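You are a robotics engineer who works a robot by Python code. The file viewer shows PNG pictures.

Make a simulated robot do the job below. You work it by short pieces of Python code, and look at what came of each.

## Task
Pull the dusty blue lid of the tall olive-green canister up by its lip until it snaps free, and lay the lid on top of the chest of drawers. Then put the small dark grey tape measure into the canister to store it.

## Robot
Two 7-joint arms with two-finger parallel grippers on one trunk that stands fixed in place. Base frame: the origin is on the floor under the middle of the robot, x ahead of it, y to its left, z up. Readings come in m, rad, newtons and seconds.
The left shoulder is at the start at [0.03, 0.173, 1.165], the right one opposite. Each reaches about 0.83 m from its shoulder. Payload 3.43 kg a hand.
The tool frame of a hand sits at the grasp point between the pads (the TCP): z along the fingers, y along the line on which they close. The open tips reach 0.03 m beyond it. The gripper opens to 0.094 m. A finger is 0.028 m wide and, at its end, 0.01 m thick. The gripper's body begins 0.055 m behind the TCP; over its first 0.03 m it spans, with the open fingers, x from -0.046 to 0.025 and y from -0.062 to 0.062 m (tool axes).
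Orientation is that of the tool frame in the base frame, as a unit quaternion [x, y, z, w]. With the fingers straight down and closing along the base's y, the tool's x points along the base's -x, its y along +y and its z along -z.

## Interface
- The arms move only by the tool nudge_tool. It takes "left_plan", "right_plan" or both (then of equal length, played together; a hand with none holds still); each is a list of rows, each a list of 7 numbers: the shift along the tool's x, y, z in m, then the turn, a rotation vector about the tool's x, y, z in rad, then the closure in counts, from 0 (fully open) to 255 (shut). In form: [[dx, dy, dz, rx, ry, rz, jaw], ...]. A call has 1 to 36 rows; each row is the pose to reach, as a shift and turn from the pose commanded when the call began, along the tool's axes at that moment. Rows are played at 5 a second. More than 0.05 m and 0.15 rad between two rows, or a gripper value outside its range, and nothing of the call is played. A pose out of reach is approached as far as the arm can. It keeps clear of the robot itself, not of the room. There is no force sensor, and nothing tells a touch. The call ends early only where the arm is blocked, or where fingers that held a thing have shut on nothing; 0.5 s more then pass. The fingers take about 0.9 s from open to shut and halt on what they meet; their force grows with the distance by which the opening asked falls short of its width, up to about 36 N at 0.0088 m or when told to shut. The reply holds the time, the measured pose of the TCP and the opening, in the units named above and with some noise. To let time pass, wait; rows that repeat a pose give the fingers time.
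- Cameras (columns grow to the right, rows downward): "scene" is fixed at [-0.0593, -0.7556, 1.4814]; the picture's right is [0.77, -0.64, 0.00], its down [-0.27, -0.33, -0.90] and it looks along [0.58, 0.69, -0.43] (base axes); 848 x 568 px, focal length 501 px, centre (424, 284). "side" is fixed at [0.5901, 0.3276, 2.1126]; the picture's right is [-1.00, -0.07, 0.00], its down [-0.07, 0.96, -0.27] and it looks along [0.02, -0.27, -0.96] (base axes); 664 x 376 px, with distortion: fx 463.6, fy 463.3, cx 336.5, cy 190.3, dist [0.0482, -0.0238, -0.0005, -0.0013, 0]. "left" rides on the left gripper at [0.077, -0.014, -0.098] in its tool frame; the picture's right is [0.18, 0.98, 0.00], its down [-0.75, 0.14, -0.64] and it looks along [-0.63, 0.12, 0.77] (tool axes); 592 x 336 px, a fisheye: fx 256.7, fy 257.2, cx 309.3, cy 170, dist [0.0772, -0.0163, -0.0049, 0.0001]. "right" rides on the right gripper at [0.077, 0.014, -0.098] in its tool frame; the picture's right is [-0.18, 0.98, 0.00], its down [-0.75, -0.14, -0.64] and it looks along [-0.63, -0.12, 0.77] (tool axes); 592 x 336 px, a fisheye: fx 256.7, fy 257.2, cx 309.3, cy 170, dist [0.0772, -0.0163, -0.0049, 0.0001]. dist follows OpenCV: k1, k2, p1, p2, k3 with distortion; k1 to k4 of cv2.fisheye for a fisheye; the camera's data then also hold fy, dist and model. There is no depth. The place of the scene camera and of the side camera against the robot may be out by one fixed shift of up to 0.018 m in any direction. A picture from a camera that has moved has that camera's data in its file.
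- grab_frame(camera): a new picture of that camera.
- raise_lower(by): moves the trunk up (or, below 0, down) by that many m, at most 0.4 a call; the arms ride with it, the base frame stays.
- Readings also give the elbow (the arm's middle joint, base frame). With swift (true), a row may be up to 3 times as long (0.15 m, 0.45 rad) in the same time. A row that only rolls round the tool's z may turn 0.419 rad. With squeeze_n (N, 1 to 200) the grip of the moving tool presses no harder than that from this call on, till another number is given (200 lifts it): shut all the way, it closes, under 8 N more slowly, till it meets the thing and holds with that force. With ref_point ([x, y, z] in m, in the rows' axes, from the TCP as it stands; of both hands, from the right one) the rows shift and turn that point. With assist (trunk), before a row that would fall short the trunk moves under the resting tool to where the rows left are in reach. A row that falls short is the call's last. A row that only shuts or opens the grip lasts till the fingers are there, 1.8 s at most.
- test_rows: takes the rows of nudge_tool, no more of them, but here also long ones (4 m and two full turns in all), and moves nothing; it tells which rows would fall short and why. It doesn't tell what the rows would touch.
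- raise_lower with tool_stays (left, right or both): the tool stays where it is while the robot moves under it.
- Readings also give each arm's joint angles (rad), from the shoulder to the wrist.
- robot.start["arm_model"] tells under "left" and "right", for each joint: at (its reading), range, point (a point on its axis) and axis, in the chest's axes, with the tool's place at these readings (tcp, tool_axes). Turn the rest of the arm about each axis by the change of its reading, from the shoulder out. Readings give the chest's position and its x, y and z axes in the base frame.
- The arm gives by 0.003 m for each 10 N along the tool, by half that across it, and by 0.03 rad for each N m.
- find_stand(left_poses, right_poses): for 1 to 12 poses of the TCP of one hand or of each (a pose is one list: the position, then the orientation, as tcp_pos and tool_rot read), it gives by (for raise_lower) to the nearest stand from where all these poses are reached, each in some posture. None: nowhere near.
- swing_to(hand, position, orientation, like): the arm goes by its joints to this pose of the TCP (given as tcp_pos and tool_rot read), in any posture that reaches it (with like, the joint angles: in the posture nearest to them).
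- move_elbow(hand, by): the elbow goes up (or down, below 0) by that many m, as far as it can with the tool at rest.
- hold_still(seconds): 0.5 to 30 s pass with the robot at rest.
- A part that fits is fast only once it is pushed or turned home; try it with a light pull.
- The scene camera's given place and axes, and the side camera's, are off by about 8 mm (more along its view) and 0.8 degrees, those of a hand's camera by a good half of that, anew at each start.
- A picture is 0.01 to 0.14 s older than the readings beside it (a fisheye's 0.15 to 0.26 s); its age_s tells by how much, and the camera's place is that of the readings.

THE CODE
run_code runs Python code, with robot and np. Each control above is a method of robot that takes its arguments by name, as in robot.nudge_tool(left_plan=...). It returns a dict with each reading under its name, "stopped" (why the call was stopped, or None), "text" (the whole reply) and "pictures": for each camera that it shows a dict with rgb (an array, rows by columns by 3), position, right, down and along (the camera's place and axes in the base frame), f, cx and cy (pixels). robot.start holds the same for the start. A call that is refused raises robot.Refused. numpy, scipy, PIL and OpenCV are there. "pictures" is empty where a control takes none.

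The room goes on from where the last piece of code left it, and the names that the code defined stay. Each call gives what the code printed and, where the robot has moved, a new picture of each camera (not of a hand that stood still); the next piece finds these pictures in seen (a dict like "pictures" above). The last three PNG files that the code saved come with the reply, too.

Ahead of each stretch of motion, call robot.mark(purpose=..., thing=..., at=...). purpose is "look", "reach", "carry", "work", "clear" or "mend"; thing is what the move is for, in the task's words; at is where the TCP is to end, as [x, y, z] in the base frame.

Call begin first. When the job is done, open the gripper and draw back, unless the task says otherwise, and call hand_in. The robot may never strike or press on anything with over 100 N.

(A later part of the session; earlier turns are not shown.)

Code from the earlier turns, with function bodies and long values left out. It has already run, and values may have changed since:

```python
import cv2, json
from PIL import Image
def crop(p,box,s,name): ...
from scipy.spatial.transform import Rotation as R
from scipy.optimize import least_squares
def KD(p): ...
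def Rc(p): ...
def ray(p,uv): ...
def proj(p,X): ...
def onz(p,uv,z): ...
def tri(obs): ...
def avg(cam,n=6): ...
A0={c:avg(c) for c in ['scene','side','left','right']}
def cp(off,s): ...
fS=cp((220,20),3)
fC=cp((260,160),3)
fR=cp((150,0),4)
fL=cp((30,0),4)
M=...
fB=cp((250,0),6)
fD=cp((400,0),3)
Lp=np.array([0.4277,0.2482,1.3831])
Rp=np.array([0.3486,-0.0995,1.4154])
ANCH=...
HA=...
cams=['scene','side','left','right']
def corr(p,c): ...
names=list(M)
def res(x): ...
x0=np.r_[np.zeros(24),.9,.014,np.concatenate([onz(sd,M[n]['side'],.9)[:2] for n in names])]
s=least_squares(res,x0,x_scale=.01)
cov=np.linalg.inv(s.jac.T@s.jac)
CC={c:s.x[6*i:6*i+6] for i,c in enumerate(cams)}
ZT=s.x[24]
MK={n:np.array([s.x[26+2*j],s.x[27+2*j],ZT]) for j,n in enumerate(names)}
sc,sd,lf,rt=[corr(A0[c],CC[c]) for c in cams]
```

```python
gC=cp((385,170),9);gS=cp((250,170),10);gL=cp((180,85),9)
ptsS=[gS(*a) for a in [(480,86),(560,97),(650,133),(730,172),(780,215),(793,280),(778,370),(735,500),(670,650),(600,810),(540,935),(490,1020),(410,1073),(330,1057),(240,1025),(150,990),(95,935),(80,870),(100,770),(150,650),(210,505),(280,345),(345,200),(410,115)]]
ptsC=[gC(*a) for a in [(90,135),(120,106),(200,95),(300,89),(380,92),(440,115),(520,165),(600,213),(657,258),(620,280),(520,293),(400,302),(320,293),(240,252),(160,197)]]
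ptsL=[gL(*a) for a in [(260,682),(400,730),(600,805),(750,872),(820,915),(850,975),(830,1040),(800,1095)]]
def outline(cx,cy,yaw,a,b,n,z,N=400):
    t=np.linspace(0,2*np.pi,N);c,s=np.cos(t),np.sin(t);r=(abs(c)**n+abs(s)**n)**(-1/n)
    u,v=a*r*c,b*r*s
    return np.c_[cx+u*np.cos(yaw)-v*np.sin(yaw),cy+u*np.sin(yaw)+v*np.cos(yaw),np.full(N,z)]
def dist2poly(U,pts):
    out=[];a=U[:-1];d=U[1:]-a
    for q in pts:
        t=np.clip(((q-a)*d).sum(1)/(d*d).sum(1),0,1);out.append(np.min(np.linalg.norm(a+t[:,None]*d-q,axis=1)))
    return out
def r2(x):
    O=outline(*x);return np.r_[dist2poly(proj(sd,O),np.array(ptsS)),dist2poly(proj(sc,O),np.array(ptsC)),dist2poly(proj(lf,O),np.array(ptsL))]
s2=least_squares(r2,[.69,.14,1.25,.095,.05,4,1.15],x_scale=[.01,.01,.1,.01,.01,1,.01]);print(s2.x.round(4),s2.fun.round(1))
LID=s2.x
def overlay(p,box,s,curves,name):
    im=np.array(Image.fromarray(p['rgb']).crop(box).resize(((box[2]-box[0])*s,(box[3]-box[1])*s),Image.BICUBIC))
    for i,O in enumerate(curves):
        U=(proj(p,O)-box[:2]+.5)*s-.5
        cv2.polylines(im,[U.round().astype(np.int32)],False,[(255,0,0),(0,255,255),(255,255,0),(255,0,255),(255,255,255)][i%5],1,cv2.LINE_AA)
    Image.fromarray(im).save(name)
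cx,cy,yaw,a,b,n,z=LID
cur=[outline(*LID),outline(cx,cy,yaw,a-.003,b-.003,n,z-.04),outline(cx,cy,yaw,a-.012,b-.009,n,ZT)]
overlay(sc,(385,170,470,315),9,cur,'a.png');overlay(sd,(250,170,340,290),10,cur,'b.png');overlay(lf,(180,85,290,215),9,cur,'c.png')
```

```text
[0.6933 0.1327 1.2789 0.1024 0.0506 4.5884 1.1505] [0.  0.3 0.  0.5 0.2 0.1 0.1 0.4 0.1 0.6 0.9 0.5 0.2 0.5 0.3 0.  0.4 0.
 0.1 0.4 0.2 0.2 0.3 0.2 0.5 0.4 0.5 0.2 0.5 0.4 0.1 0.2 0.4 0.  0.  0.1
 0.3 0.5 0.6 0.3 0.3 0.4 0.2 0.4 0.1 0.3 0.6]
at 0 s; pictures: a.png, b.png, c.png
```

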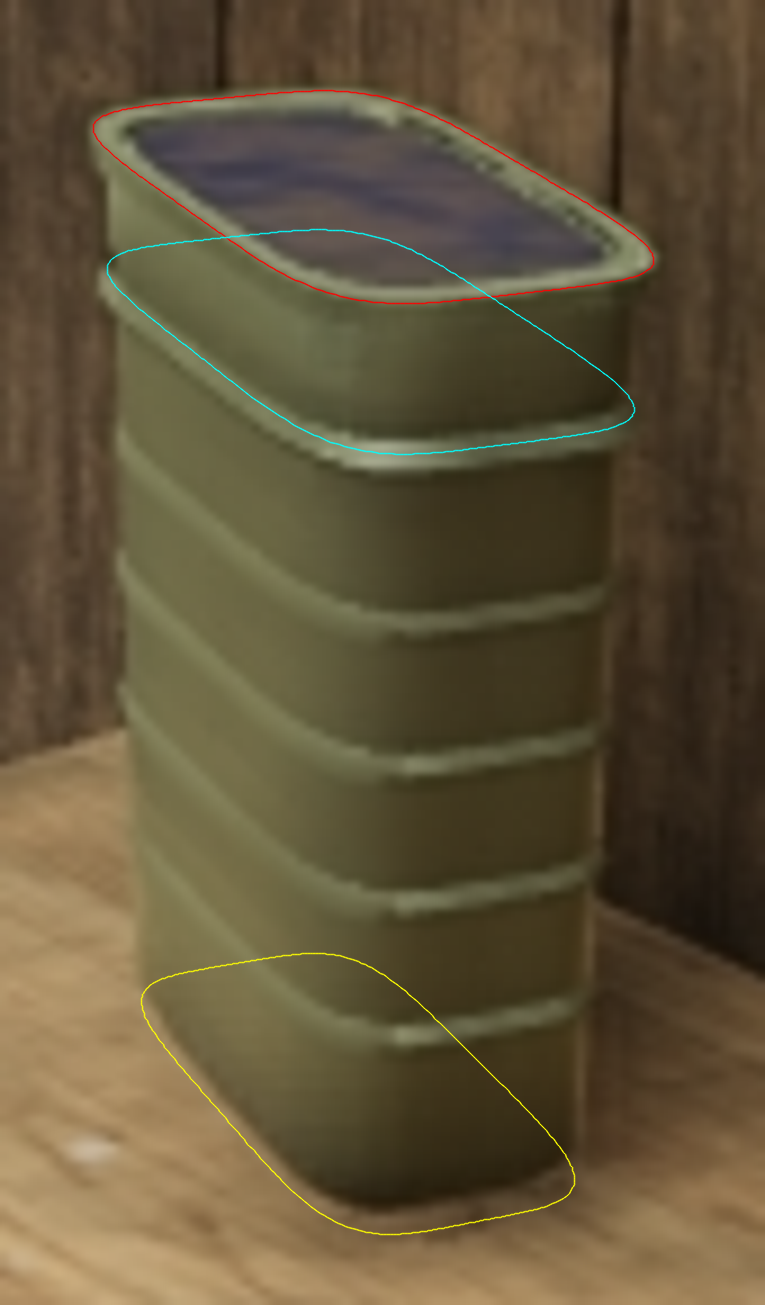

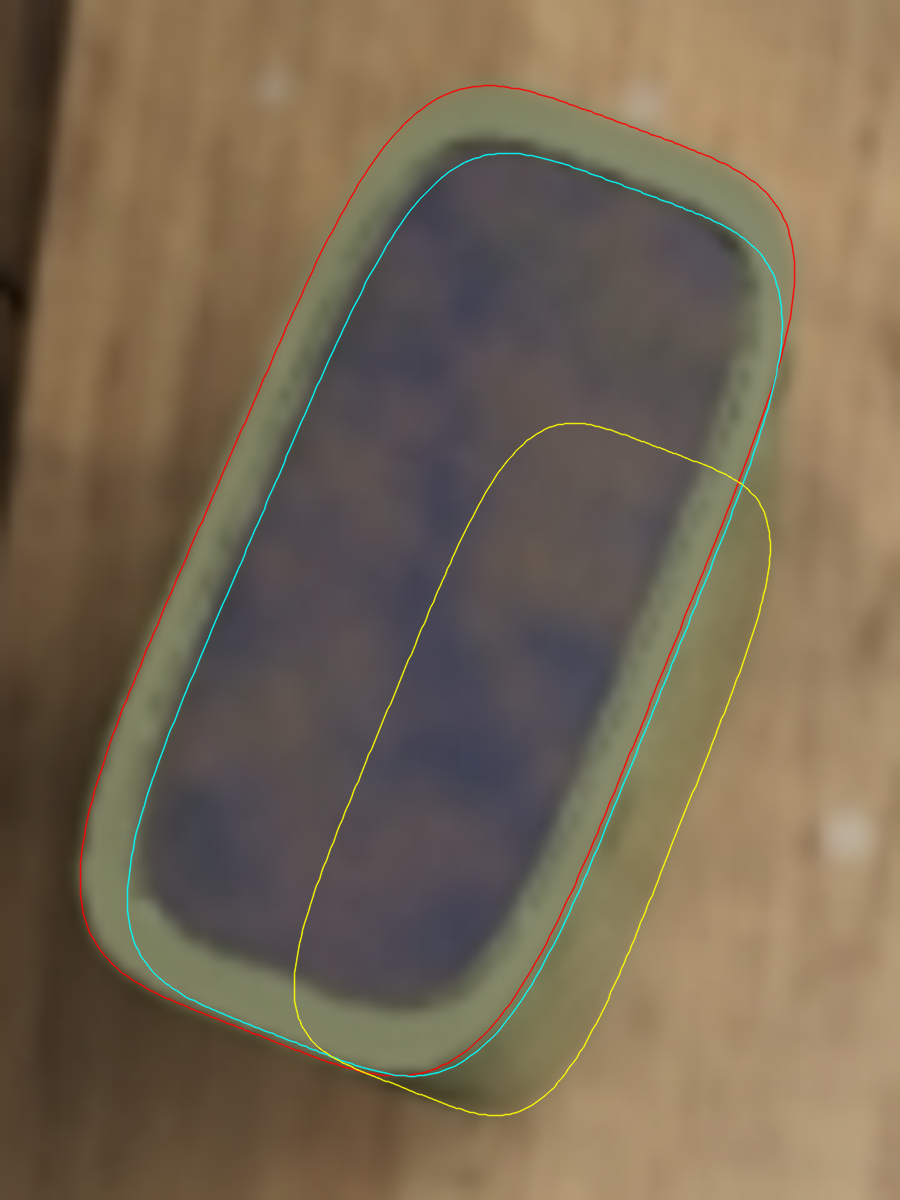

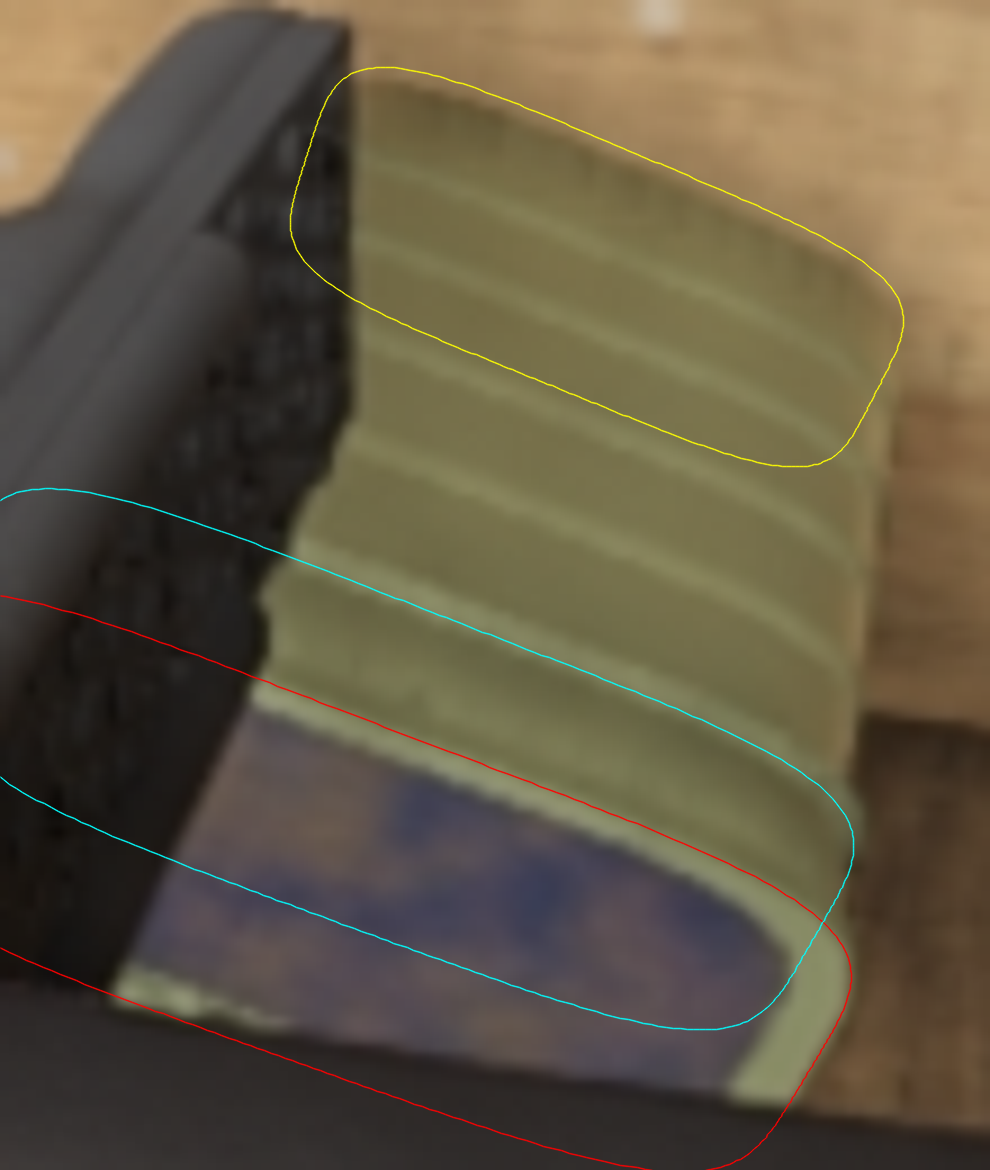

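```python
ribs={'bead':([(100,290),(200,370),(300,443),(390,470),(480,465),(600,447),(630,425)],[(300,545),(500,615),(700,698),(830,778),(862,830)],1.107),
'r1':([(117,440),(200,523),(300,595),(390,628),(480,624),(600,603),(612,590)],[(360,432),(500,483),(700,572),(830,657)],1.065),
'r2':([(118,570),(200,658),(300,735),(400,773),(480,768),(595,744),(606,725)],[(360,333),(500,378),(700,463),(840,552)],1.02),
'r3':([(120,700),(300,867),(400,911),(480,904),(590,878),(602,860)],[(360,233),(500,283),(700,365),(850,452)],.98),
'r4':([(135,840),(300,1000),(400,1043),(480,1034),(575,1014),(595,990)],[(360,153),(500,191),(700,278),(850,360)],.94)}
for k,(pc,pl,z0) in ribs.items():
    def f(x):
        O=outline(cx,cy,yaw,x[0],x[1],n,x[2]);return np.r_[dist2poly(proj(sc,O),np.array([gC(*q) for q in pc])),dist2poly(proj(lf,O),np.array([gL(*q) for q in pl]))]
    t=least_squares(f,[.095,.045,z0],x_scale=.01);print(k,t.x.round(4),t.fun.round(1))
U=np.array([np.cos(yaw),np.sin(yaw),0]);V=np.array([np.sin(yaw),-np.cos(yaw),0]);Z=np.array([0,0,1.]);C0=np.array([cx,cy,0])
def rot(zd,xd):
    zd=np.array(zd,float);zd/=np.linalg.norm(zd);xd=np.array(xd,float);xd-=zd*(xd@zd);xd/=np.linalg.norm(xd)
    return R.from_matrix(np.c_[xd,np.cross(zd,xd),zd])
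def pose(p,r): return [float(a) for a in list(p)+list(r.as_quat())]
d2r=np.radians
for nm,h,p,r in [('R end tilt%d cam%d'%(t,s),'right',C0-U*.08+Z*1.03,rot(U*np.cos(d2r(t))-Z*np.sin(d2r(t)),Z*s)) for t in (0,25) for s in (1,-1)]+\
 [('L end tilt%d cam%d z%.2f'%(t,s,zz),'left',C0+U*.085+Z*zz,rot(-U*np.cos(d2r(t))-Z*np.sin(d2r(t)),Z*s)) for t in (0,45,75) for s in (1,) for zz in (1.03,1.13)]+\
 [('L front lip cam%d'%s,'left',C0-V*.075+Z*1.148,rot(V,U*s)) for s in (1,-1)]+[('R end lip cam%d'%s,'right',C0-U*.125+Z*1.148,rot(U,V*s)) for s in (1,-1)]:
    print(nm,robot.find_stand(**{h+'_poses':[pose(p,r)]})['text'][:200])
```

```text
bead [0.1001 0.0484 1.1062] [0.6 0.4 0.3 0.1 0.1 0.1 0.7 0.3 0.6 0.3 0.2 0.3]
r1 [0.0938 0.0461 1.0614] [0.2 0.2 0.9 0.2 0.3 0.4 0.  0.2 0.7 0.  0.6]
r2 [0.0954 0.0449 1.0217] [0.5 0.1 0.8 0.1 0.3 0.3 0.2 0.4 0.7 0.4 0.8]
r3 [0.0961 0.0454 0.9829] [0.4 1.2 0.  0.3 0.1 0.3 0.  0.5 0.6 0.4]
r4 [0.0944 0.0453 0.943 ] [0.1 1.2 0.1 0.2 0.2 0.2 0.2 0.9 0.6 0.2]
R end tilt0 cam1 by: -0.1
R end tilt0 cam-1 by: -0.1
R end tilt25 cam1 by: 0.0
R end tilt25 cam-1 by: 0.0
L end tilt0 cam1 z1.03 by: None
L end tilt0 cam1 z1.13 by: None
L end tilt45 cam1 z1.03 by: None
L end tilt45 cam1 z1.13 by: None
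L end tilt75 cam1 z1.03 by: None
L end tilt75 cam1 z1.13 by: None
L front lip cam1 by: 0.0
L front lip cam-1 by: 0.0
R end lip cam1 by: 0.0
R end lip cam-1 by: 0.0
at 0 s; pictures: scene, side
```

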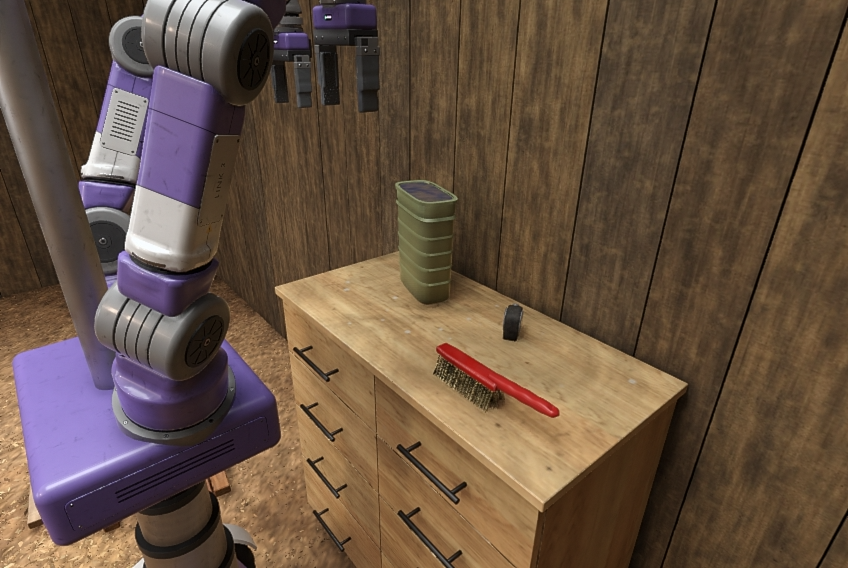

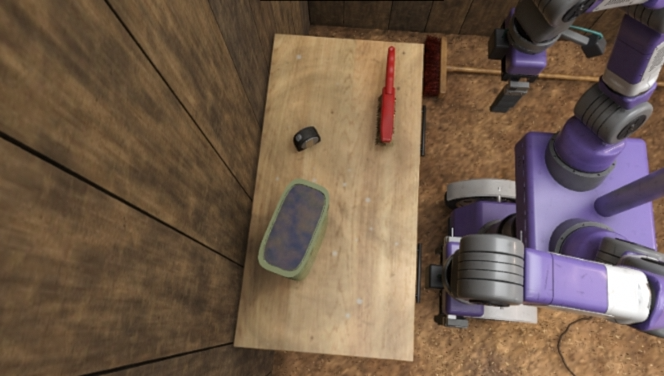

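```python
def avgf(cam,n=12):
    return np.mean([robot.grab_frame(camera=cam)['pictures'][cam]['rgb'].astype(float) for i in range(n)],0)
F={c:avgf(c) for c in ['scene','side','left']}
def enh(img,box,s,lo,hi,name):
    g=img[box[1]:box[3],box[0]:box[2]];g=cv2.resize(g,None,fx=s,fy=s,interpolation=cv2.INTER_LANCZOS4)
    Image.fromarray(np.clip((g-lo)/(hi-lo)*255,0,255).astype(np.uint8)).save(name)
enh(F['scene'],(390,175,465,235),16,np.array([50,50,25]),np.array([150,155,120]),'a.png')
enh(F['side'],(255,175,335,285),12,np.array([80,80,45]),np.array([160,160,120]),'b.png')
enh(F['left'],(190,130,285,215),12,np.array([80,80,45]),np.array([160,160,120]),'c.png')
```

```text
at 0 s; pictures: a.png, b.png, c.png
```

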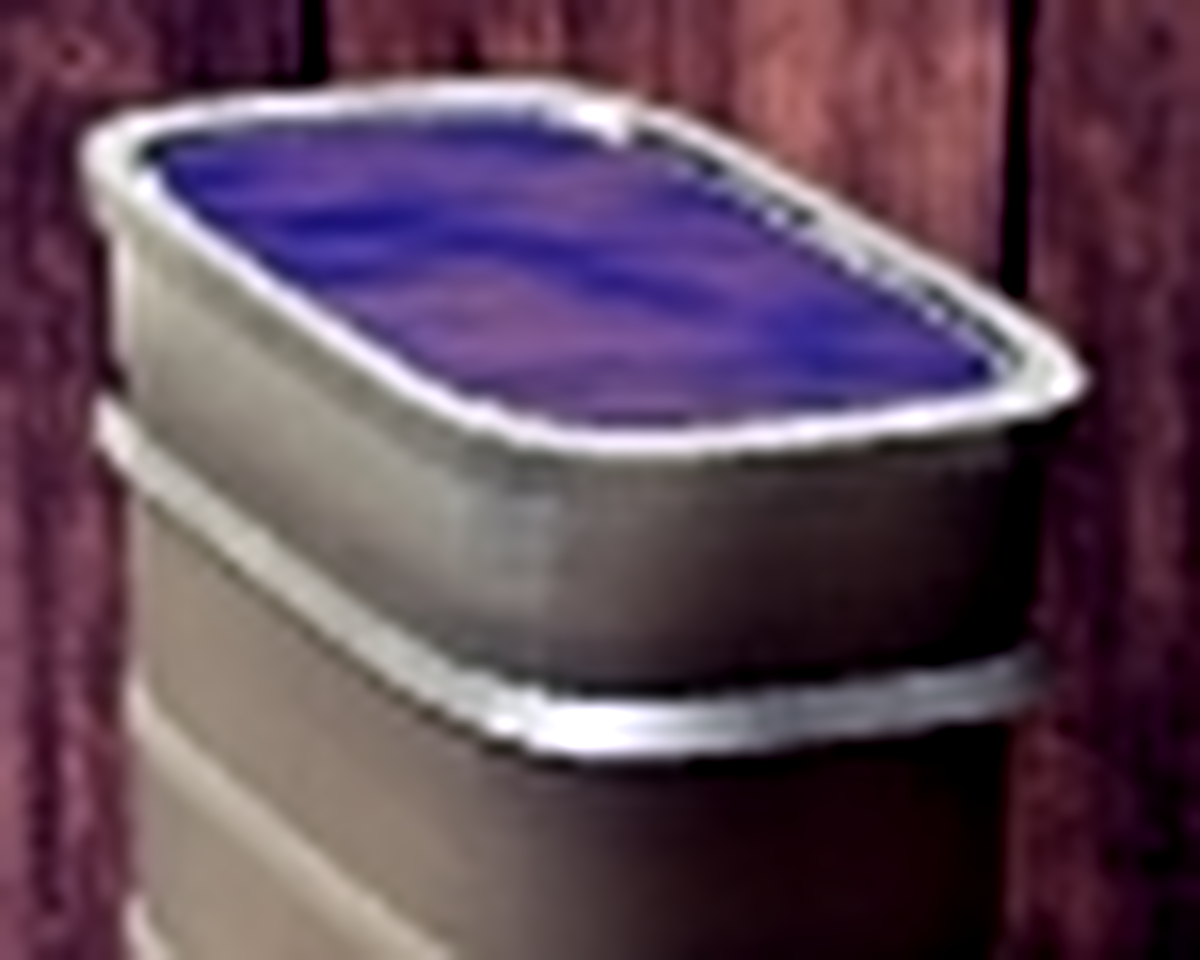

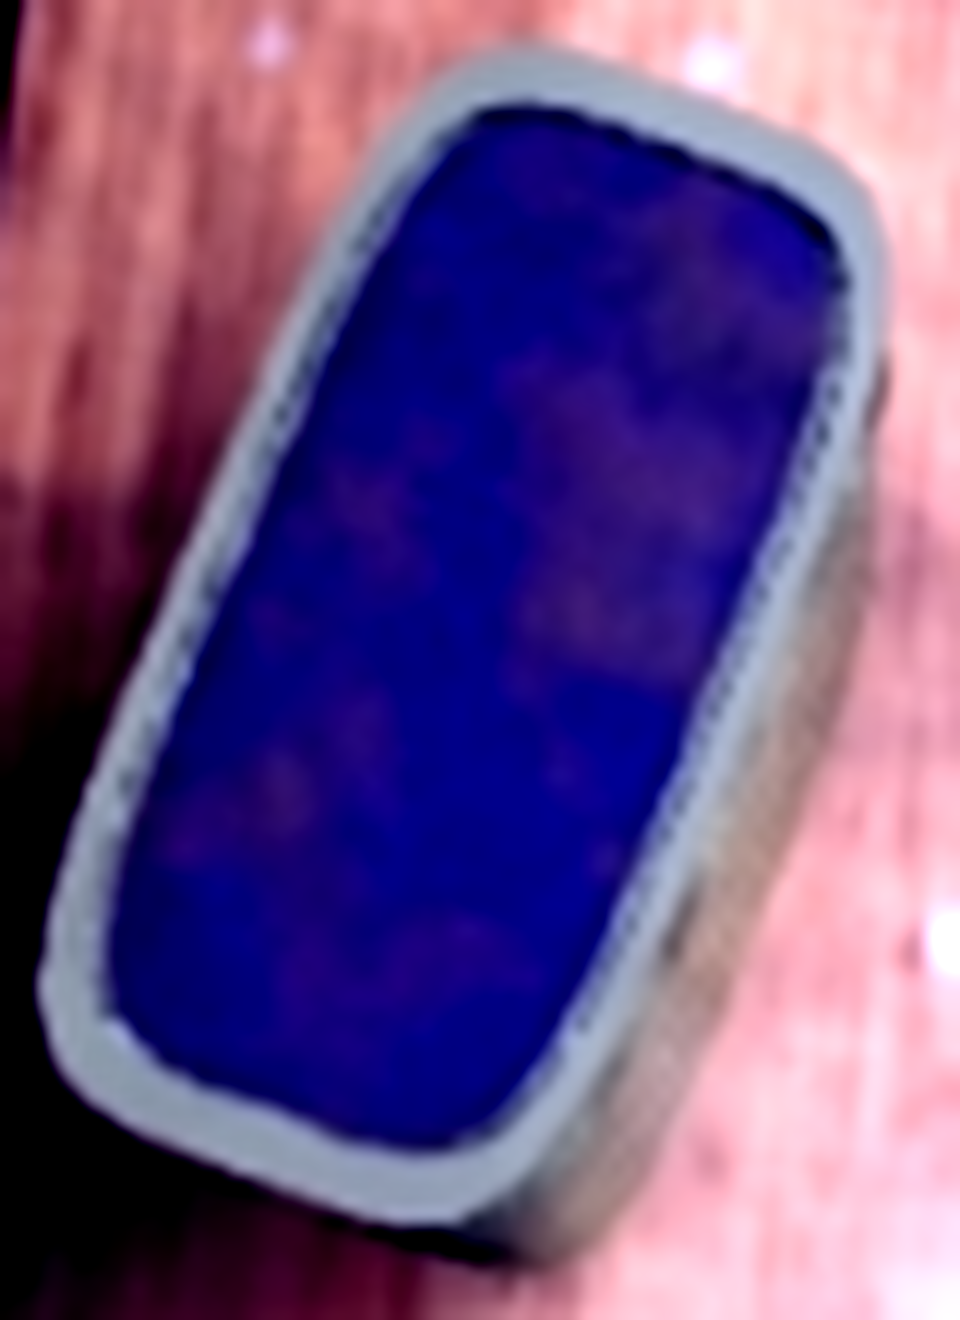

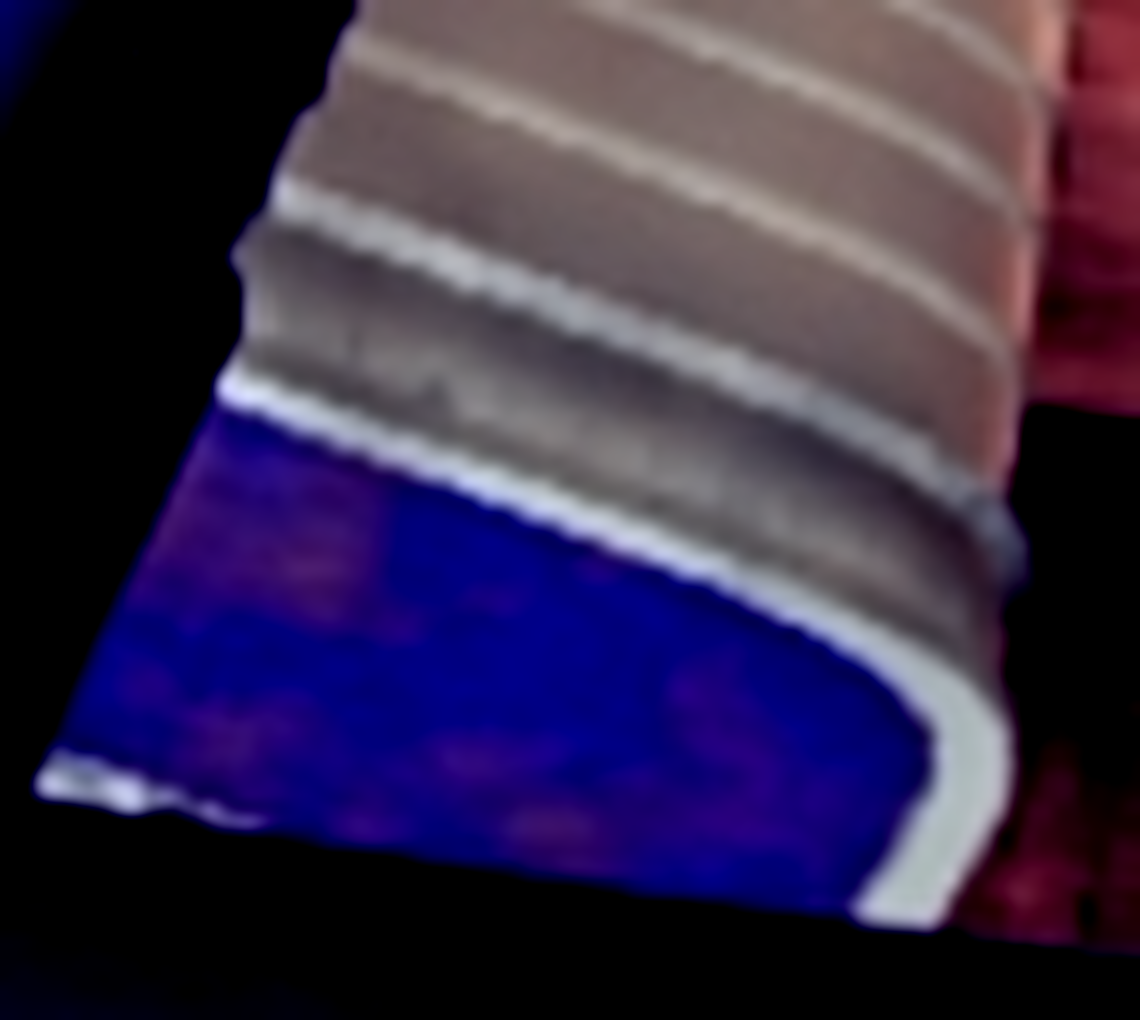

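```python
from scipy.spatial.transform import Slerp
from scipy.interpolate import PchipInterpolator
AM=robot.start['arm_model'];ST=dict(robot.start)
def fk(h,q,chest=None):
    m=AM[h];Rm=np.eye(3);t=np.zeros(3);pts=[]
    chest=np.array(ST['chest position'] if chest is None else chest)
    for i in range(7):
        p=np.array(m['point'][i]);ax=np.array(m['axis'][i]);ax=ax/np.linalg.norm(ax);pts.append(Rm@p+t+chest)
        r=R.from_rotvec(ax*(q[i]-m['at'][i])).as_matrix();t=t+Rm@(p-r@p);Rm=Rm@r
    return Rm@np.array(m['tcp'])+t+chest,R.from_matrix(Rm@np.array(m['tool_axes']).T),np.array(pts)
def ik(h,p,r,q0,chest=None):
    rg=np.array(AM[h]['range']);q0=np.clip(q0,rg[:,0]+.051,rg[:,1]-.051)
    def f(q):
        a,b,_=fk(h,q,chest);return np.r_[(a-p)*100,(b*r.inv()).as_rotvec()*30,(q-q0)*.05]
    s=least_squares(f,q0,bounds=(rg[:,0]+.05,rg[:,1]-.05));return s.x,np.linalg.norm(s.fun[:3])/100,np.linalg.norm(s.fun[3:6])/30
CMD={h:(np.array(ST[h+'_tcp_pos']),R.from_quat(ST[h+'_tool_rot'])) for h in('left','right')};JAW={'left':0,'right':0}
def meas(h): return np.array(ST[h+'_tcp_pos']),R.from_quat(ST[h+'_tool_rot'])
def path(h,wps,n=None,v=.035,w=.11,ease=True,start=None):
    p0,r0=start or CMD[h];ps=[p0]+[np.array(x[0],float) for x in wps];rs=[r0]+[x[1] for x in wps];js=[JAW[h]]+[x[2] for x in wps]
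    d=[max(np.linalg.norm(ps[i+1]-ps[i])/v,(rs[i+1]*rs[i].inv()).magnitude()/w,1e-3) for i in range(len(wps))];T=np.r_[0,np.cumsum(d)]
    n=n or int(np.ceil(T[-1]));s=np.arange(1,n+1)/n
    if ease: s=s-.25*np.sin(2*np.pi*s)/(2*np.pi)
    s=np.clip(s*T[-1],0,T[-1]);Pp=PchipInterpolator(T,ps)(s);Rr=Slerp(T,R.concatenate(rs))(s);J=np.interp(s,T,js)
    return [(Pp[i],Rr[i],J[i]) for i in range(n)]
def rows(h,pl):
    p0,r0=CMD[h];return [[float(a) for a in list(r0.inv().apply(p-p0))+list((r0.inv()*r).as_rotvec())]+[int(round(j))] for p,r,j in pl]
def test(**k): print(robot.test_rows(**{h+'_plan':rows(h,pl) for h,pl in k.items()})['text'])
def go(left=None,right=None,**kw):
    k={h:pl for h,pl in(('left',left),('right',right)) if pl}
    o=robot.nudge_tool(**{h+'_plan':rows(h,pl) for h,pl in k.items()},**kw);ST.update(o);print(o['text'])
    for h,pl in k.items():
        CMD[h]=(np.array(pl[-1][0]),pl[-1][1]);JAW[h]=pl[-1][2];p,r=meas(h)
        print(h,'err',(p-CMD[h][0]).round(4),(r*CMD[h][1].inv()).as_rotvec().round(3))
        if o['stopped']: CMD[h]=(p,r)
    return o
def zt(dirv,t): return np.array(dirv)*np.cos(d2r(t))-Z*np.sin(d2r(t))
for t in (15,20,25,30):
  for zz in (1.02,1.04):
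    rR=rot(zt(U,t),-Z);pG=C0-U*.075+Z*zz;pP=pG-zt(U,t)*.11
    q,e,er=ik('right',pP,rR,ST['right_joint angles']);q2,e2,er2=ik('right',pG,rR,q)
    print(t,zz,q.round(2),round(e,4),q2.round(2),round(e2,4),fk('right',q2)[2][[3,5]].round(3).tolist())
rR=rot(zt(U,20),-Z);pG=C0-U*.075+Z*1.04;pP=pG-zt(U,20)*.11
pl=path('right',[(pP,rR,0)]);print(len(pl),pP);test(right=pl+[(pG,rR,0)])
```

```text
15 1.02 [ 0.63  1.43  1.19  1.13 -0.27  0.78 -1.48] 0.0 [ 0.36  1.59  1.17  0.85 -0.29  0.75 -1.5 ] 0.0 [[0.342, -0.245, 1.118], [0.615, -0.129, 1.073]]
15 1.04 [ 0.63  1.39  1.2   1.15 -0.27  0.78 -1.44] 0.0 [ 0.36  1.55  1.17  0.87 -0.29  0.74 -1.46] 0.0 [[0.343, -0.249, 1.13], [0.615, -0.129, 1.093]]
20 1.02 [ 0.59  1.35  1.13  1.14 -0.28  0.78 -1.4 ] 0.0 [ 0.33  1.53  1.09  0.85 -0.3   0.75 -1.42] 0.0 [[0.345, -0.242, 1.135], [0.616, -0.124, 1.09]]
20 1.04 [ 0.58  1.31  1.13  1.14 -0.27  0.79 -1.38] 0.0 [ 0.32  1.49  1.09  0.87 -0.29  0.74 -1.39] 0.0 [[0.345, -0.245, 1.148], [0.616, -0.124, 1.11]]
25 1.02 [ 0.53  1.27  1.05  1.13 -0.28  0.79 -1.34] 0.0 [ 0.28  1.48  1.01  0.84 -0.31  0.75 -1.35] 0.0 [[0.347, -0.236, 1.154], [0.618, -0.117, 1.107]]
25 1.04 [ 0.52  1.24  1.04  1.13 -0.25  0.8  -1.32] 0.0 [ 0.28  1.44  0.99  0.86 -0.29  0.76 -1.33] 0.0 [[0.347, -0.238, 1.167], [0.618, -0.117, 1.127]]
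30 1.02 [ 0.46  1.21  0.96  1.11 -0.26  0.81 -1.28] 0.0 [ 0.23  1.43  0.91  0.82 -0.3   0.77 -1.29] 0.0 [[0.349, -0.226, 1.171], [0.621, -0.109, 1.123]]
30 1.04 [ 0.45  1.17  0.95  1.1  -0.23  0.83 -1.27] 0.0 [ 0.22  1.39  0.9   0.84 -0.27  0.78 -1.27] 0.0 [[0.348, -0.227, 1.184], [0.621, -0.109, 1.143]]
16 [ 0.64193299 -0.03807593  1.07762222]
every row is in reach
at 0 s; pictures: scene, side
```

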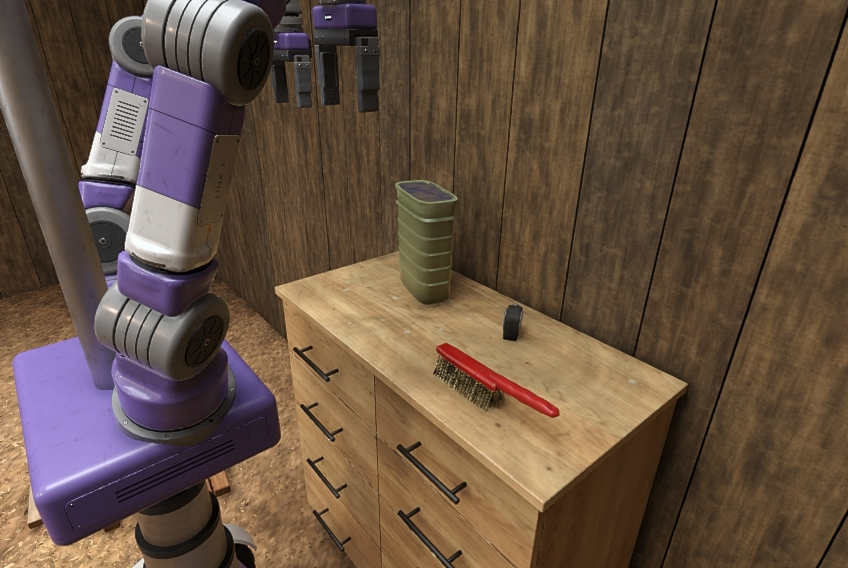

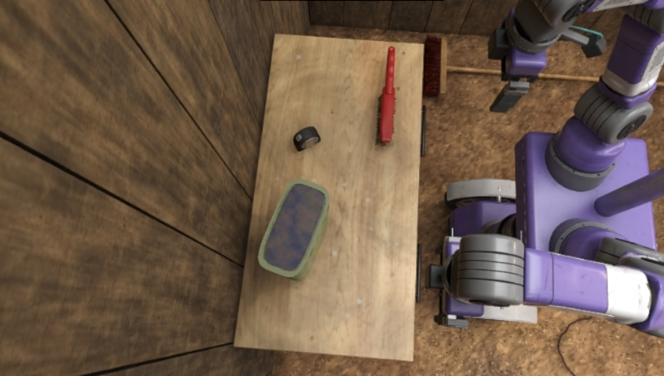

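```python
rR=rot(zt(U,15),-Z);pG=C0-U*.075+Z*1.04;pP=pG-zt(U,15)*.11
rL=rot(V,U);pLg=C0-V*(.0466+.03)+Z*1.146;pLp=pLg-V*.06
plR=path('right',[(pP,rR,0)],n=19);plL=path('left',[(pLp,rL,130)],n=19)
print((rL*CMD['left'][1].inv()).magnitude(),pLp)
test(right=plR+[(pG,rR,0)],left=plL+[(pLg,rL,130)])
for h,pl in(('right',plR),('left',plL)):
    q=ST[h+'_joint angles']
    for p,r,j in pl[::3]:
        q,e,er=ik(h,p,r,q);tip=p+r.apply([0,0,.03]);print(h,q.round(2),round(e,4),'tip uv z',round((tip-C0)@U,3),round((tip-C0)@V,3),round(tip[2],3))
```

```text
2.270330612602797 [0.56242932 0.17205076 1.146     ]
every row is in reach
right [-0.53  0.21  0.08  1.2  -0.31  1.87  0.49] 0.0 tip uv z -0.314 -0.252 1.372
right [-0.45  0.15  0.06  1.42 -0.26  1.51  0.3 ] 0.0 tip uv z -0.291 -0.214 1.327
right [-0.33  0.15  0.04  1.63 -0.12  1.07 -0.02] 0.0 tip uv z -0.261 -0.168 1.271
right [-0.05  0.26  0.16  1.75  0.21  0.69 -0.62] 0.0 tip uv z -0.228 -0.116 1.208
right [ 0.37  0.56  0.54  1.69  0.45  0.52 -1.24] 0.0 tip uv z -0.196 -0.068 1.149
right [ 0.51  0.9   0.71  1.48  0.44  0.59 -1.61] 0.0 tip uv z -0.171 -0.03 1.1
right [ 0.48  1.19  0.75  1.15  0.39  0.8  -1.82] 0.0 tip uv z -0.152 -0.0 1.061
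left [-0.24  0.28 -0.04  1.03 -0.4   1.83  0.02] 0.0 tip uv z 0.035 -0.28 1.344
left [-0.27  0.16 -0.01  1.37 -0.54  1.48 -0.02] 0.0 tip uv z 0.035 -0.255 1.314
left [-0.28  0.06  0.    1.72 -0.78  1.05 -0.01] 0.0 tip uv z 0.033 -0.223 1.278
left [-0.26  0.03 -0.02  2.06 -1.38  0.6   0.29] 0.0 tip uv z 0.028 -0.186 1.239
left [-0.    0.14  0.1   2.27 -2.62  0.57  1.17] 0.0 tip uv z 0.019 -0.152 1.202
left [ 1.16  1.21  1.56  2.3  -2.81  1.01 -0.01] 0.0 tip uv z 0.009 -0.126 1.171
left [ 1.2   1.82  1.73  2.21 -2.81  0.79 -0.84] 0.0 tip uv z -0.0 -0.107 1.146
at 0 s; pictures: scene, side
```

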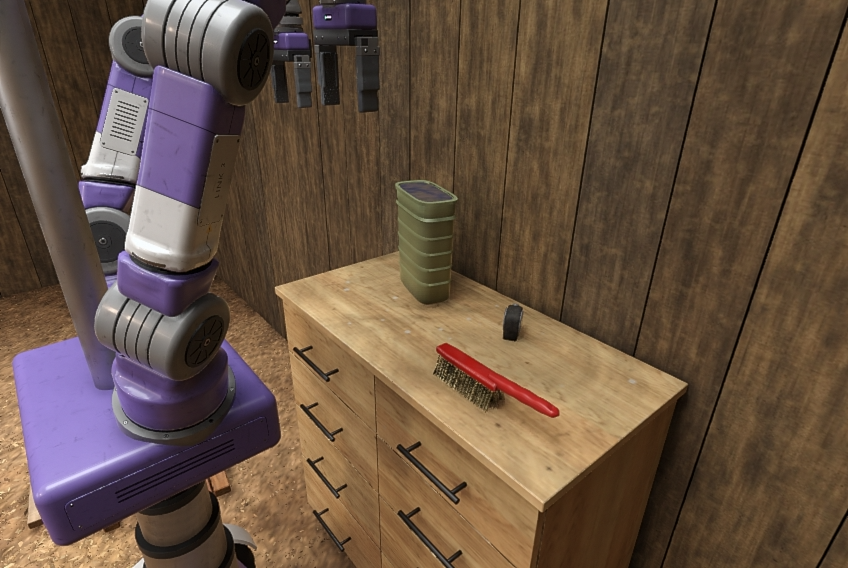

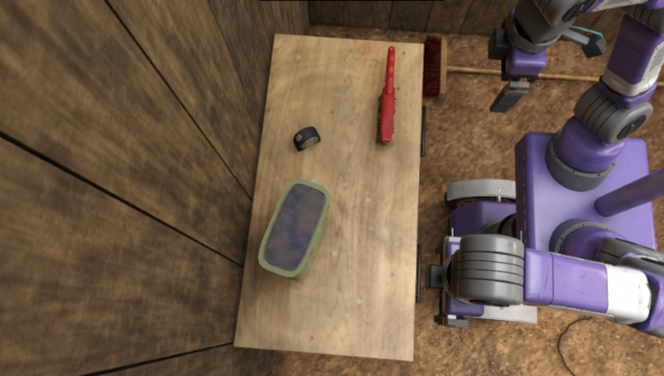

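```python
rPl=rot(zt([1,0,0],10),[0,1,0]);pPl=np.array([.43,.26,ZT+.066])
for q0 in ([0,.3,0,2.1,0,-.8,1.5],[.5,.5,.5,2.1,0,-.8,1.5],[.9,1.,1.,2.1,0,-.8,1.5],[-.5,.3,-.3,2.1,0,-.8,1.5],[-.8,.8,-.8,2.1,0,-.8,-1.5],[0,.3,0,2.1,0,-.8,-1.5],[-.5,.5,.6,2.1,0,-.8,-1.5]):
    q=np.array(q0,float);print('seed',q0)
    for p,r in((pLp,rL),(pLg,rL),(pLg+Z*.07,rL),(np.array([.45,.24,1.1]),rPl),(pPl,rPl),(pPl-[.05,0,-.01],rPl)):
        q,e,er=ik('left',p,r,q);print('  ',q.round(2),round(e,4),round(er,3),fk('left',q)[2][3].round(3))
```

```text
seed [0, 0.3, 0, 2.1, 0, -0.8, 1.5]
   [ 1.22  1.47  1.52  2.21  0.09 -0.71  2.84] 0.0 0.0 [0.173 0.454 1.094]
   [ 1.05  1.49  1.5   1.99  0.08 -0.66  2.83] 0.0 0.0 [0.219 0.427 1.097]
   [ 1.01  1.31  1.58  1.98  0.28 -0.68  2.84] 0.0 0.0 [0.225 0.431 1.159]
   [ 1.49  1.36  1.47  2.52  0.11 -1.03  2.95] 0.0273 0.021 [0.089 0.488 1.117]
   [ 1.76  1.69  1.06  2.43 -0.47 -0.81  2.95] 0.0 0.0 [-1.000e-03  4.530e-01  1.003e+00]
   [ 1.94  1.69  1.    2.52 -0.57 -0.71  2.95] 0.0139 0.023 [-0.057  0.442  1.005]
seed [0.5, 0.5, 0.5, 2.1, 0, -0.8, 1.5]
   [ 1.22  1.59  1.59  2.21  0.18 -0.73  2.65] 0.0 0.0 [0.173 0.444 1.06 ]
   [ 1.06  1.6   1.58  1.99  0.17 -0.67  2.65] 0.0 0.0 [0.218 0.417 1.066]
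   [ 1.    1.43  1.66  1.98  0.35 -0.72  2.65] 0.0 0.0 [0.23  0.424 1.125]
   [ 1.49  1.36  1.47  2.52  0.11 -1.03  2.95] 0.0273 0.021 [0.089 0.488 1.117]
   [ 1.76  1.69  1.06  2.43 -0.47 -0.81  2.95] 0.0 0.0 [-1.000e-03  4.530e-01  1.003e+00]
   [ 1.94  1.69  1.    2.52 -0.57 -0.71  2.95] 0.0139 0.023 [-0.057  0.442  1.005]
seed [0.9, 1.0, 1.0, 2.1, 0, -0.8, 1.5]
   [ 1.21  1.76  1.69  2.21  0.29 -0.77  2.39] 0.0 0.0 [0.175 0.42  1.014]
   [ 1.05  1.76  1.7   1.99  0.27 -0.71  2.38] 0.0 0.0 [0.219 0.395 1.024]
   [ 0.98  1.6   1.79  1.98  0.42 -0.79  2.4 ] 0.0 0.0 [0.239 0.404 1.077]
   [ 1.49  1.36  1.47  2.52  0.11 -1.03  2.95] 0.0273 0.021 [0.089 0.488 1.117]
   [ 1.76  1.69  1.06  2.43 -0.47 -0.81  2.95] 0.0 0.0 [-1.000e-03  4.530e-01  1.003e+00]
   [ 1.94  1.69  1.    2.52 -0.57 -0.71  2.95] 0.0139 0.023 [-0.057  0.442  1.005]
seed [-0.5, 0.3, -0.3, 2.1, 0, -0.8, 1.5]
   [ 1.21  1.42  1.49  2.21  0.04 -0.71  2.93] 0.0 0.0 [0.174 0.458 1.11 ]
   [ 1.05  1.44  1.46  1.99  0.04 -0.65  2.92] 0.0 0.0 [0.219 0.43  1.112]
   [ 1.01  1.26  1.54  1.98  0.24 -0.67  2.93] 0.0 0.0 [0.223 0.433 1.175]
   [ 1.49  1.36  1.47  2.52  0.11 -1.03  2.95] 0.0273 0.021 [0.089 0.488 1.117]
   [ 1.76  1.69  1.06  2.43 -0.47 -0.81  2.95] 0.0 0.0 [-1.000e-03  4.530e-01  1.003e+00]
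   [ 1.94  1.69  1.    2.52 -0.57 -0.71  2.95] 0.0139 0.023 [-0.057  0.442  1.005]
seed [-0.8, 0.8, -0.8, 2.1, 0, -0.8, -1.5]
   [-0.5   0.7  -0.82  2.21 -0.47 -1.32 -1.29] 0.0 0.0 [0.24  0.171 1.411]
   [-0.48  0.8  -0.77  1.99 -0.41 -1.2  -1.23] 0.0 0.0 [0.261 0.155 1.391]
   [-0.58  0.62 -0.81  1.98 -0.49 -1.01 -1.2 ] 0.0 0.0 [0.217 0.17  1.429]
   [ 0.03  0.43 -0.34  2.52 -0.33 -1.24 -1.72] 0.0273 0.021 [0.195 0.283 1.42 ]
   [ 0.28  1.   -0.33  2.43 -0.44 -1.76 -1.79] 0.0 0.0 [0.304 0.309 1.27 ]
   [ 0.62  0.98 -0.13  2.52 -0.68 -1.77 -2.05] 0.0139 0.023 [0.26  0.386 1.246]
seed [0, 0.3, 0, 2.1, 0, -0.8, -1.5]
   [ 0.1   0.52 -0.09  2.21 -0.51 -1.13 -1.67] 0.0 0.0 [0.22  0.284 1.402]
   [ 0.06  0.64 -0.06  1.99 -0.46 -1.02 -1.65] 0.0 0.0 [0.248 0.269 1.383]
   [ 0.02  0.48 -0.04  1.98 -0.45 -0.84 -1.61] 0.0 0.0 [0.208 0.27  1.417]
   [ 0.28  0.41 -0.07  2.52 -0.32 -1.2  -1.83] 0.0273 0.021 [0.184 0.313 1.412]
   [ 0.47  0.96 -0.15  2.43 -0.51 -1.68 -1.94] 0.0 0.0 [0.28  0.352 1.265]
   [ 0.74  0.97 -0.03  2.52 -0.71 -1.7  -2.13] 0.0139 0.023 [0.241 0.406 1.24 ]
seed [-0.5, 0.5, 0.6, 2.1, 0, -0.8, -1.5]
   [ 0.18  0.52 -0.    2.21 -0.51 -1.11 -1.71] 0.0 0.0 [0.218 0.294 1.399]
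   [ 0.13  0.63  0.02  1.99 -0.46 -1.   -1.69] 0.0 0.0 [0.247 0.28  1.379]
   [ 0.09  0.48  0.04  1.98 -0.44 -0.82 -1.65] 0.0 0.0 [0.208 0.279 1.413]
   [ 0.3   0.41 -0.04  2.52 -0.32 -1.2  -1.84] 0.0273 0.021 [0.183 0.315 1.411]
   [ 0.49  0.96 -0.13  2.43 -0.52 -1.67 -1.96] 0.0 0.0 [0.277 0.357 1.264]
   [ 0.75  0.97 -0.02  2.52 -0.72 -1.69 -2.14] 0.0139 0.023 [0.239 0.409 1.24 ]
at 0 s; pictures: none, as the robot has not moved
```

```python
qL,_,_=ik('left',pLp,rL,[0,.3,0,2.1,0,-.8,-1.5]);q0=np.array(ST['left_joint angles'])
for s in np.linspace(0,1,11):
    p,r,_=fk('left',q0+(qL-q0)*s);tip=p+r.apply([0,0,.03]);print(p.round(3),round((tip-C0)@U,3),round((tip-C0)@V,3))
```

```text
[0.427 0.249 1.383] 0.034 -0.288
[0.483 0.248 1.34 ] 0.052 -0.23
[0.532 0.246 1.299] 0.066 -0.179
[0.572 0.242 1.261] 0.074 -0.135
[0.602 0.235 1.227] 0.076 -0.1
[0.622 0.224 1.197] 0.071 -0.075
[0.63  0.212 1.173] 0.061 -0.059
[0.628 0.199 1.156] 0.047 -0.055
[0.616 0.186 1.145] 0.03 -0.062
[0.593 0.177 1.142] 0.014 -0.079
[0.562 0.172 1.146] -0.0 -0.107
at 0 s; pictures: none, as the robot has not moved
```

```python
robot.mark(purpose='reach',thing='tall olive-green canister',at=[float(a) for a in pG])
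o=go(right=path('right',[(pP,rR,0)],n=17))
r1=corr(avg('right',8),CC['right'])
crop(r1,(150,0,450,260),4,'a.png')
```

```text
t: 3.9
left_tcp_pos: [0.4277, 0.2484, 1.3836]
left_tool_rot: [0.0, 1.0, 0.0, 0.0]
left_gripper_width: 0.0939
left_joint angles: [-0.218, 0.319, -0.056, 0.927, -0.353, 1.936, 0.045]
left_elbow: [0.162, 0.2488, 1.4519]
right_tcp_pos: [0.641, -0.0416, 1.0691]
right_tool_rot: [-0.473, 0.637, 0.365, 0.488]
right_gripper_width: 0.094
right_joint angles: [0.415, 1.136, 0.579, 1.147, 0.606, 0.85, -1.927]
right_elbow: [0.3187, -0.3106, 1.231]
right joints allow a turn about the tool's z of: [5.061, -1.745]
trunk travel left (down, up): [-0.281, 0.129]
chest position: [-0.0009, -0.0008, 1.1642]
chest axes: [[1.0, 0.0, 0.0], [0.0, 1.0, 0.0], [0.0, 0.0, 1.0]]
right err [-0.0001 -0.0008  0.0006] [0.002 0.003 0.001]
at 4 s; pictures: scene, right, side, a.png
```

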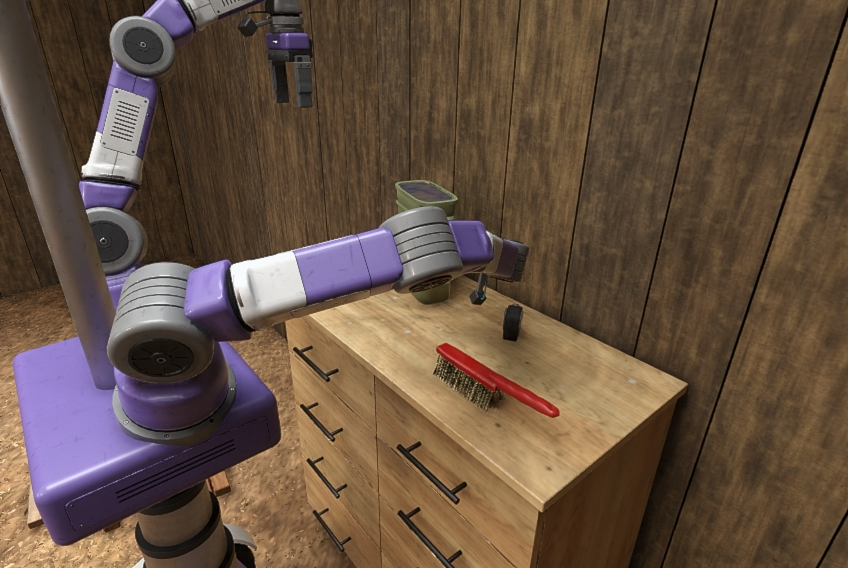

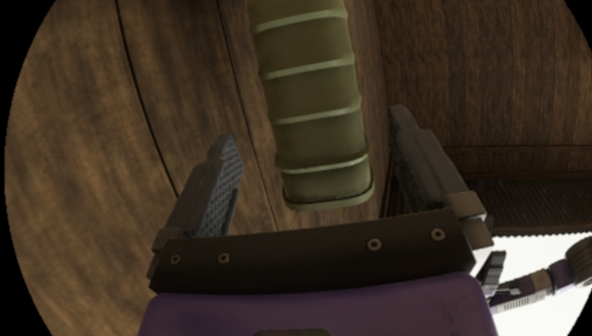

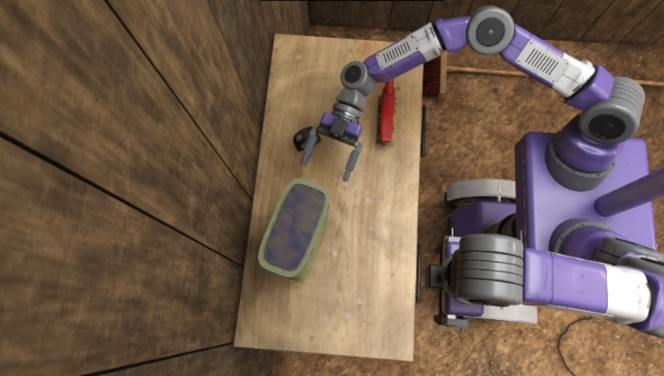

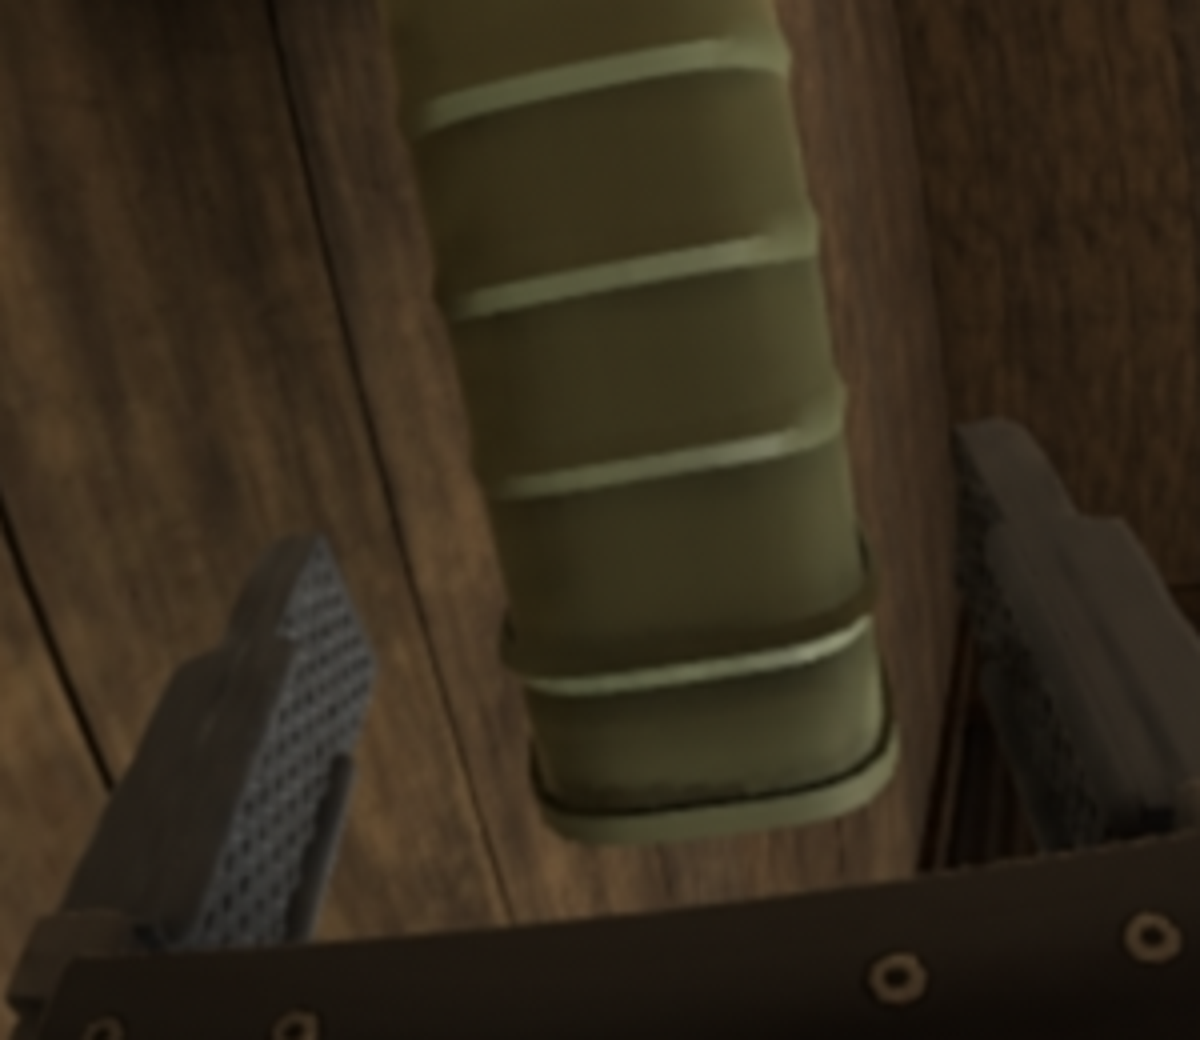

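```python
Fr=avgf('right',16)
enh(Fr,(262,120,385,222),11,np.array([15,15,5]),np.array([110,110,80]),'a.png')
r1b=dict(r1);r1b['rgb']=np.clip(Fr*2,0,255).astype(np.uint8)
cur=[outline(*LID),outline(cx,cy,yaw,.1001,.0484,n,1.1062)]+[outline(cx,cy,yaw,.095,.0453,n,zz) for zz in (1.0614,1.0217,.9829)]
p,r=meas('right')
def fingers(p,r,w): return [p+r.apply([[.013,s*w/2,-.02],[.013,s*w/2,.03],[-.013,s*w/2,.03],[-.013,s*w/2,-.02]]) for s in(1,-1)]
overlay(r1b,(200,0,440,230),6,cur+fingers(p,r,.094),'b.png')
sd1=corr(avg('side'),CC['side']);overlay(sd1,(250,100,380,290),7,[cur[0]]+fingers(p,r,.094),'c.png')
```

```text
at 4 s; pictures: a.png, b.png, c.png
```

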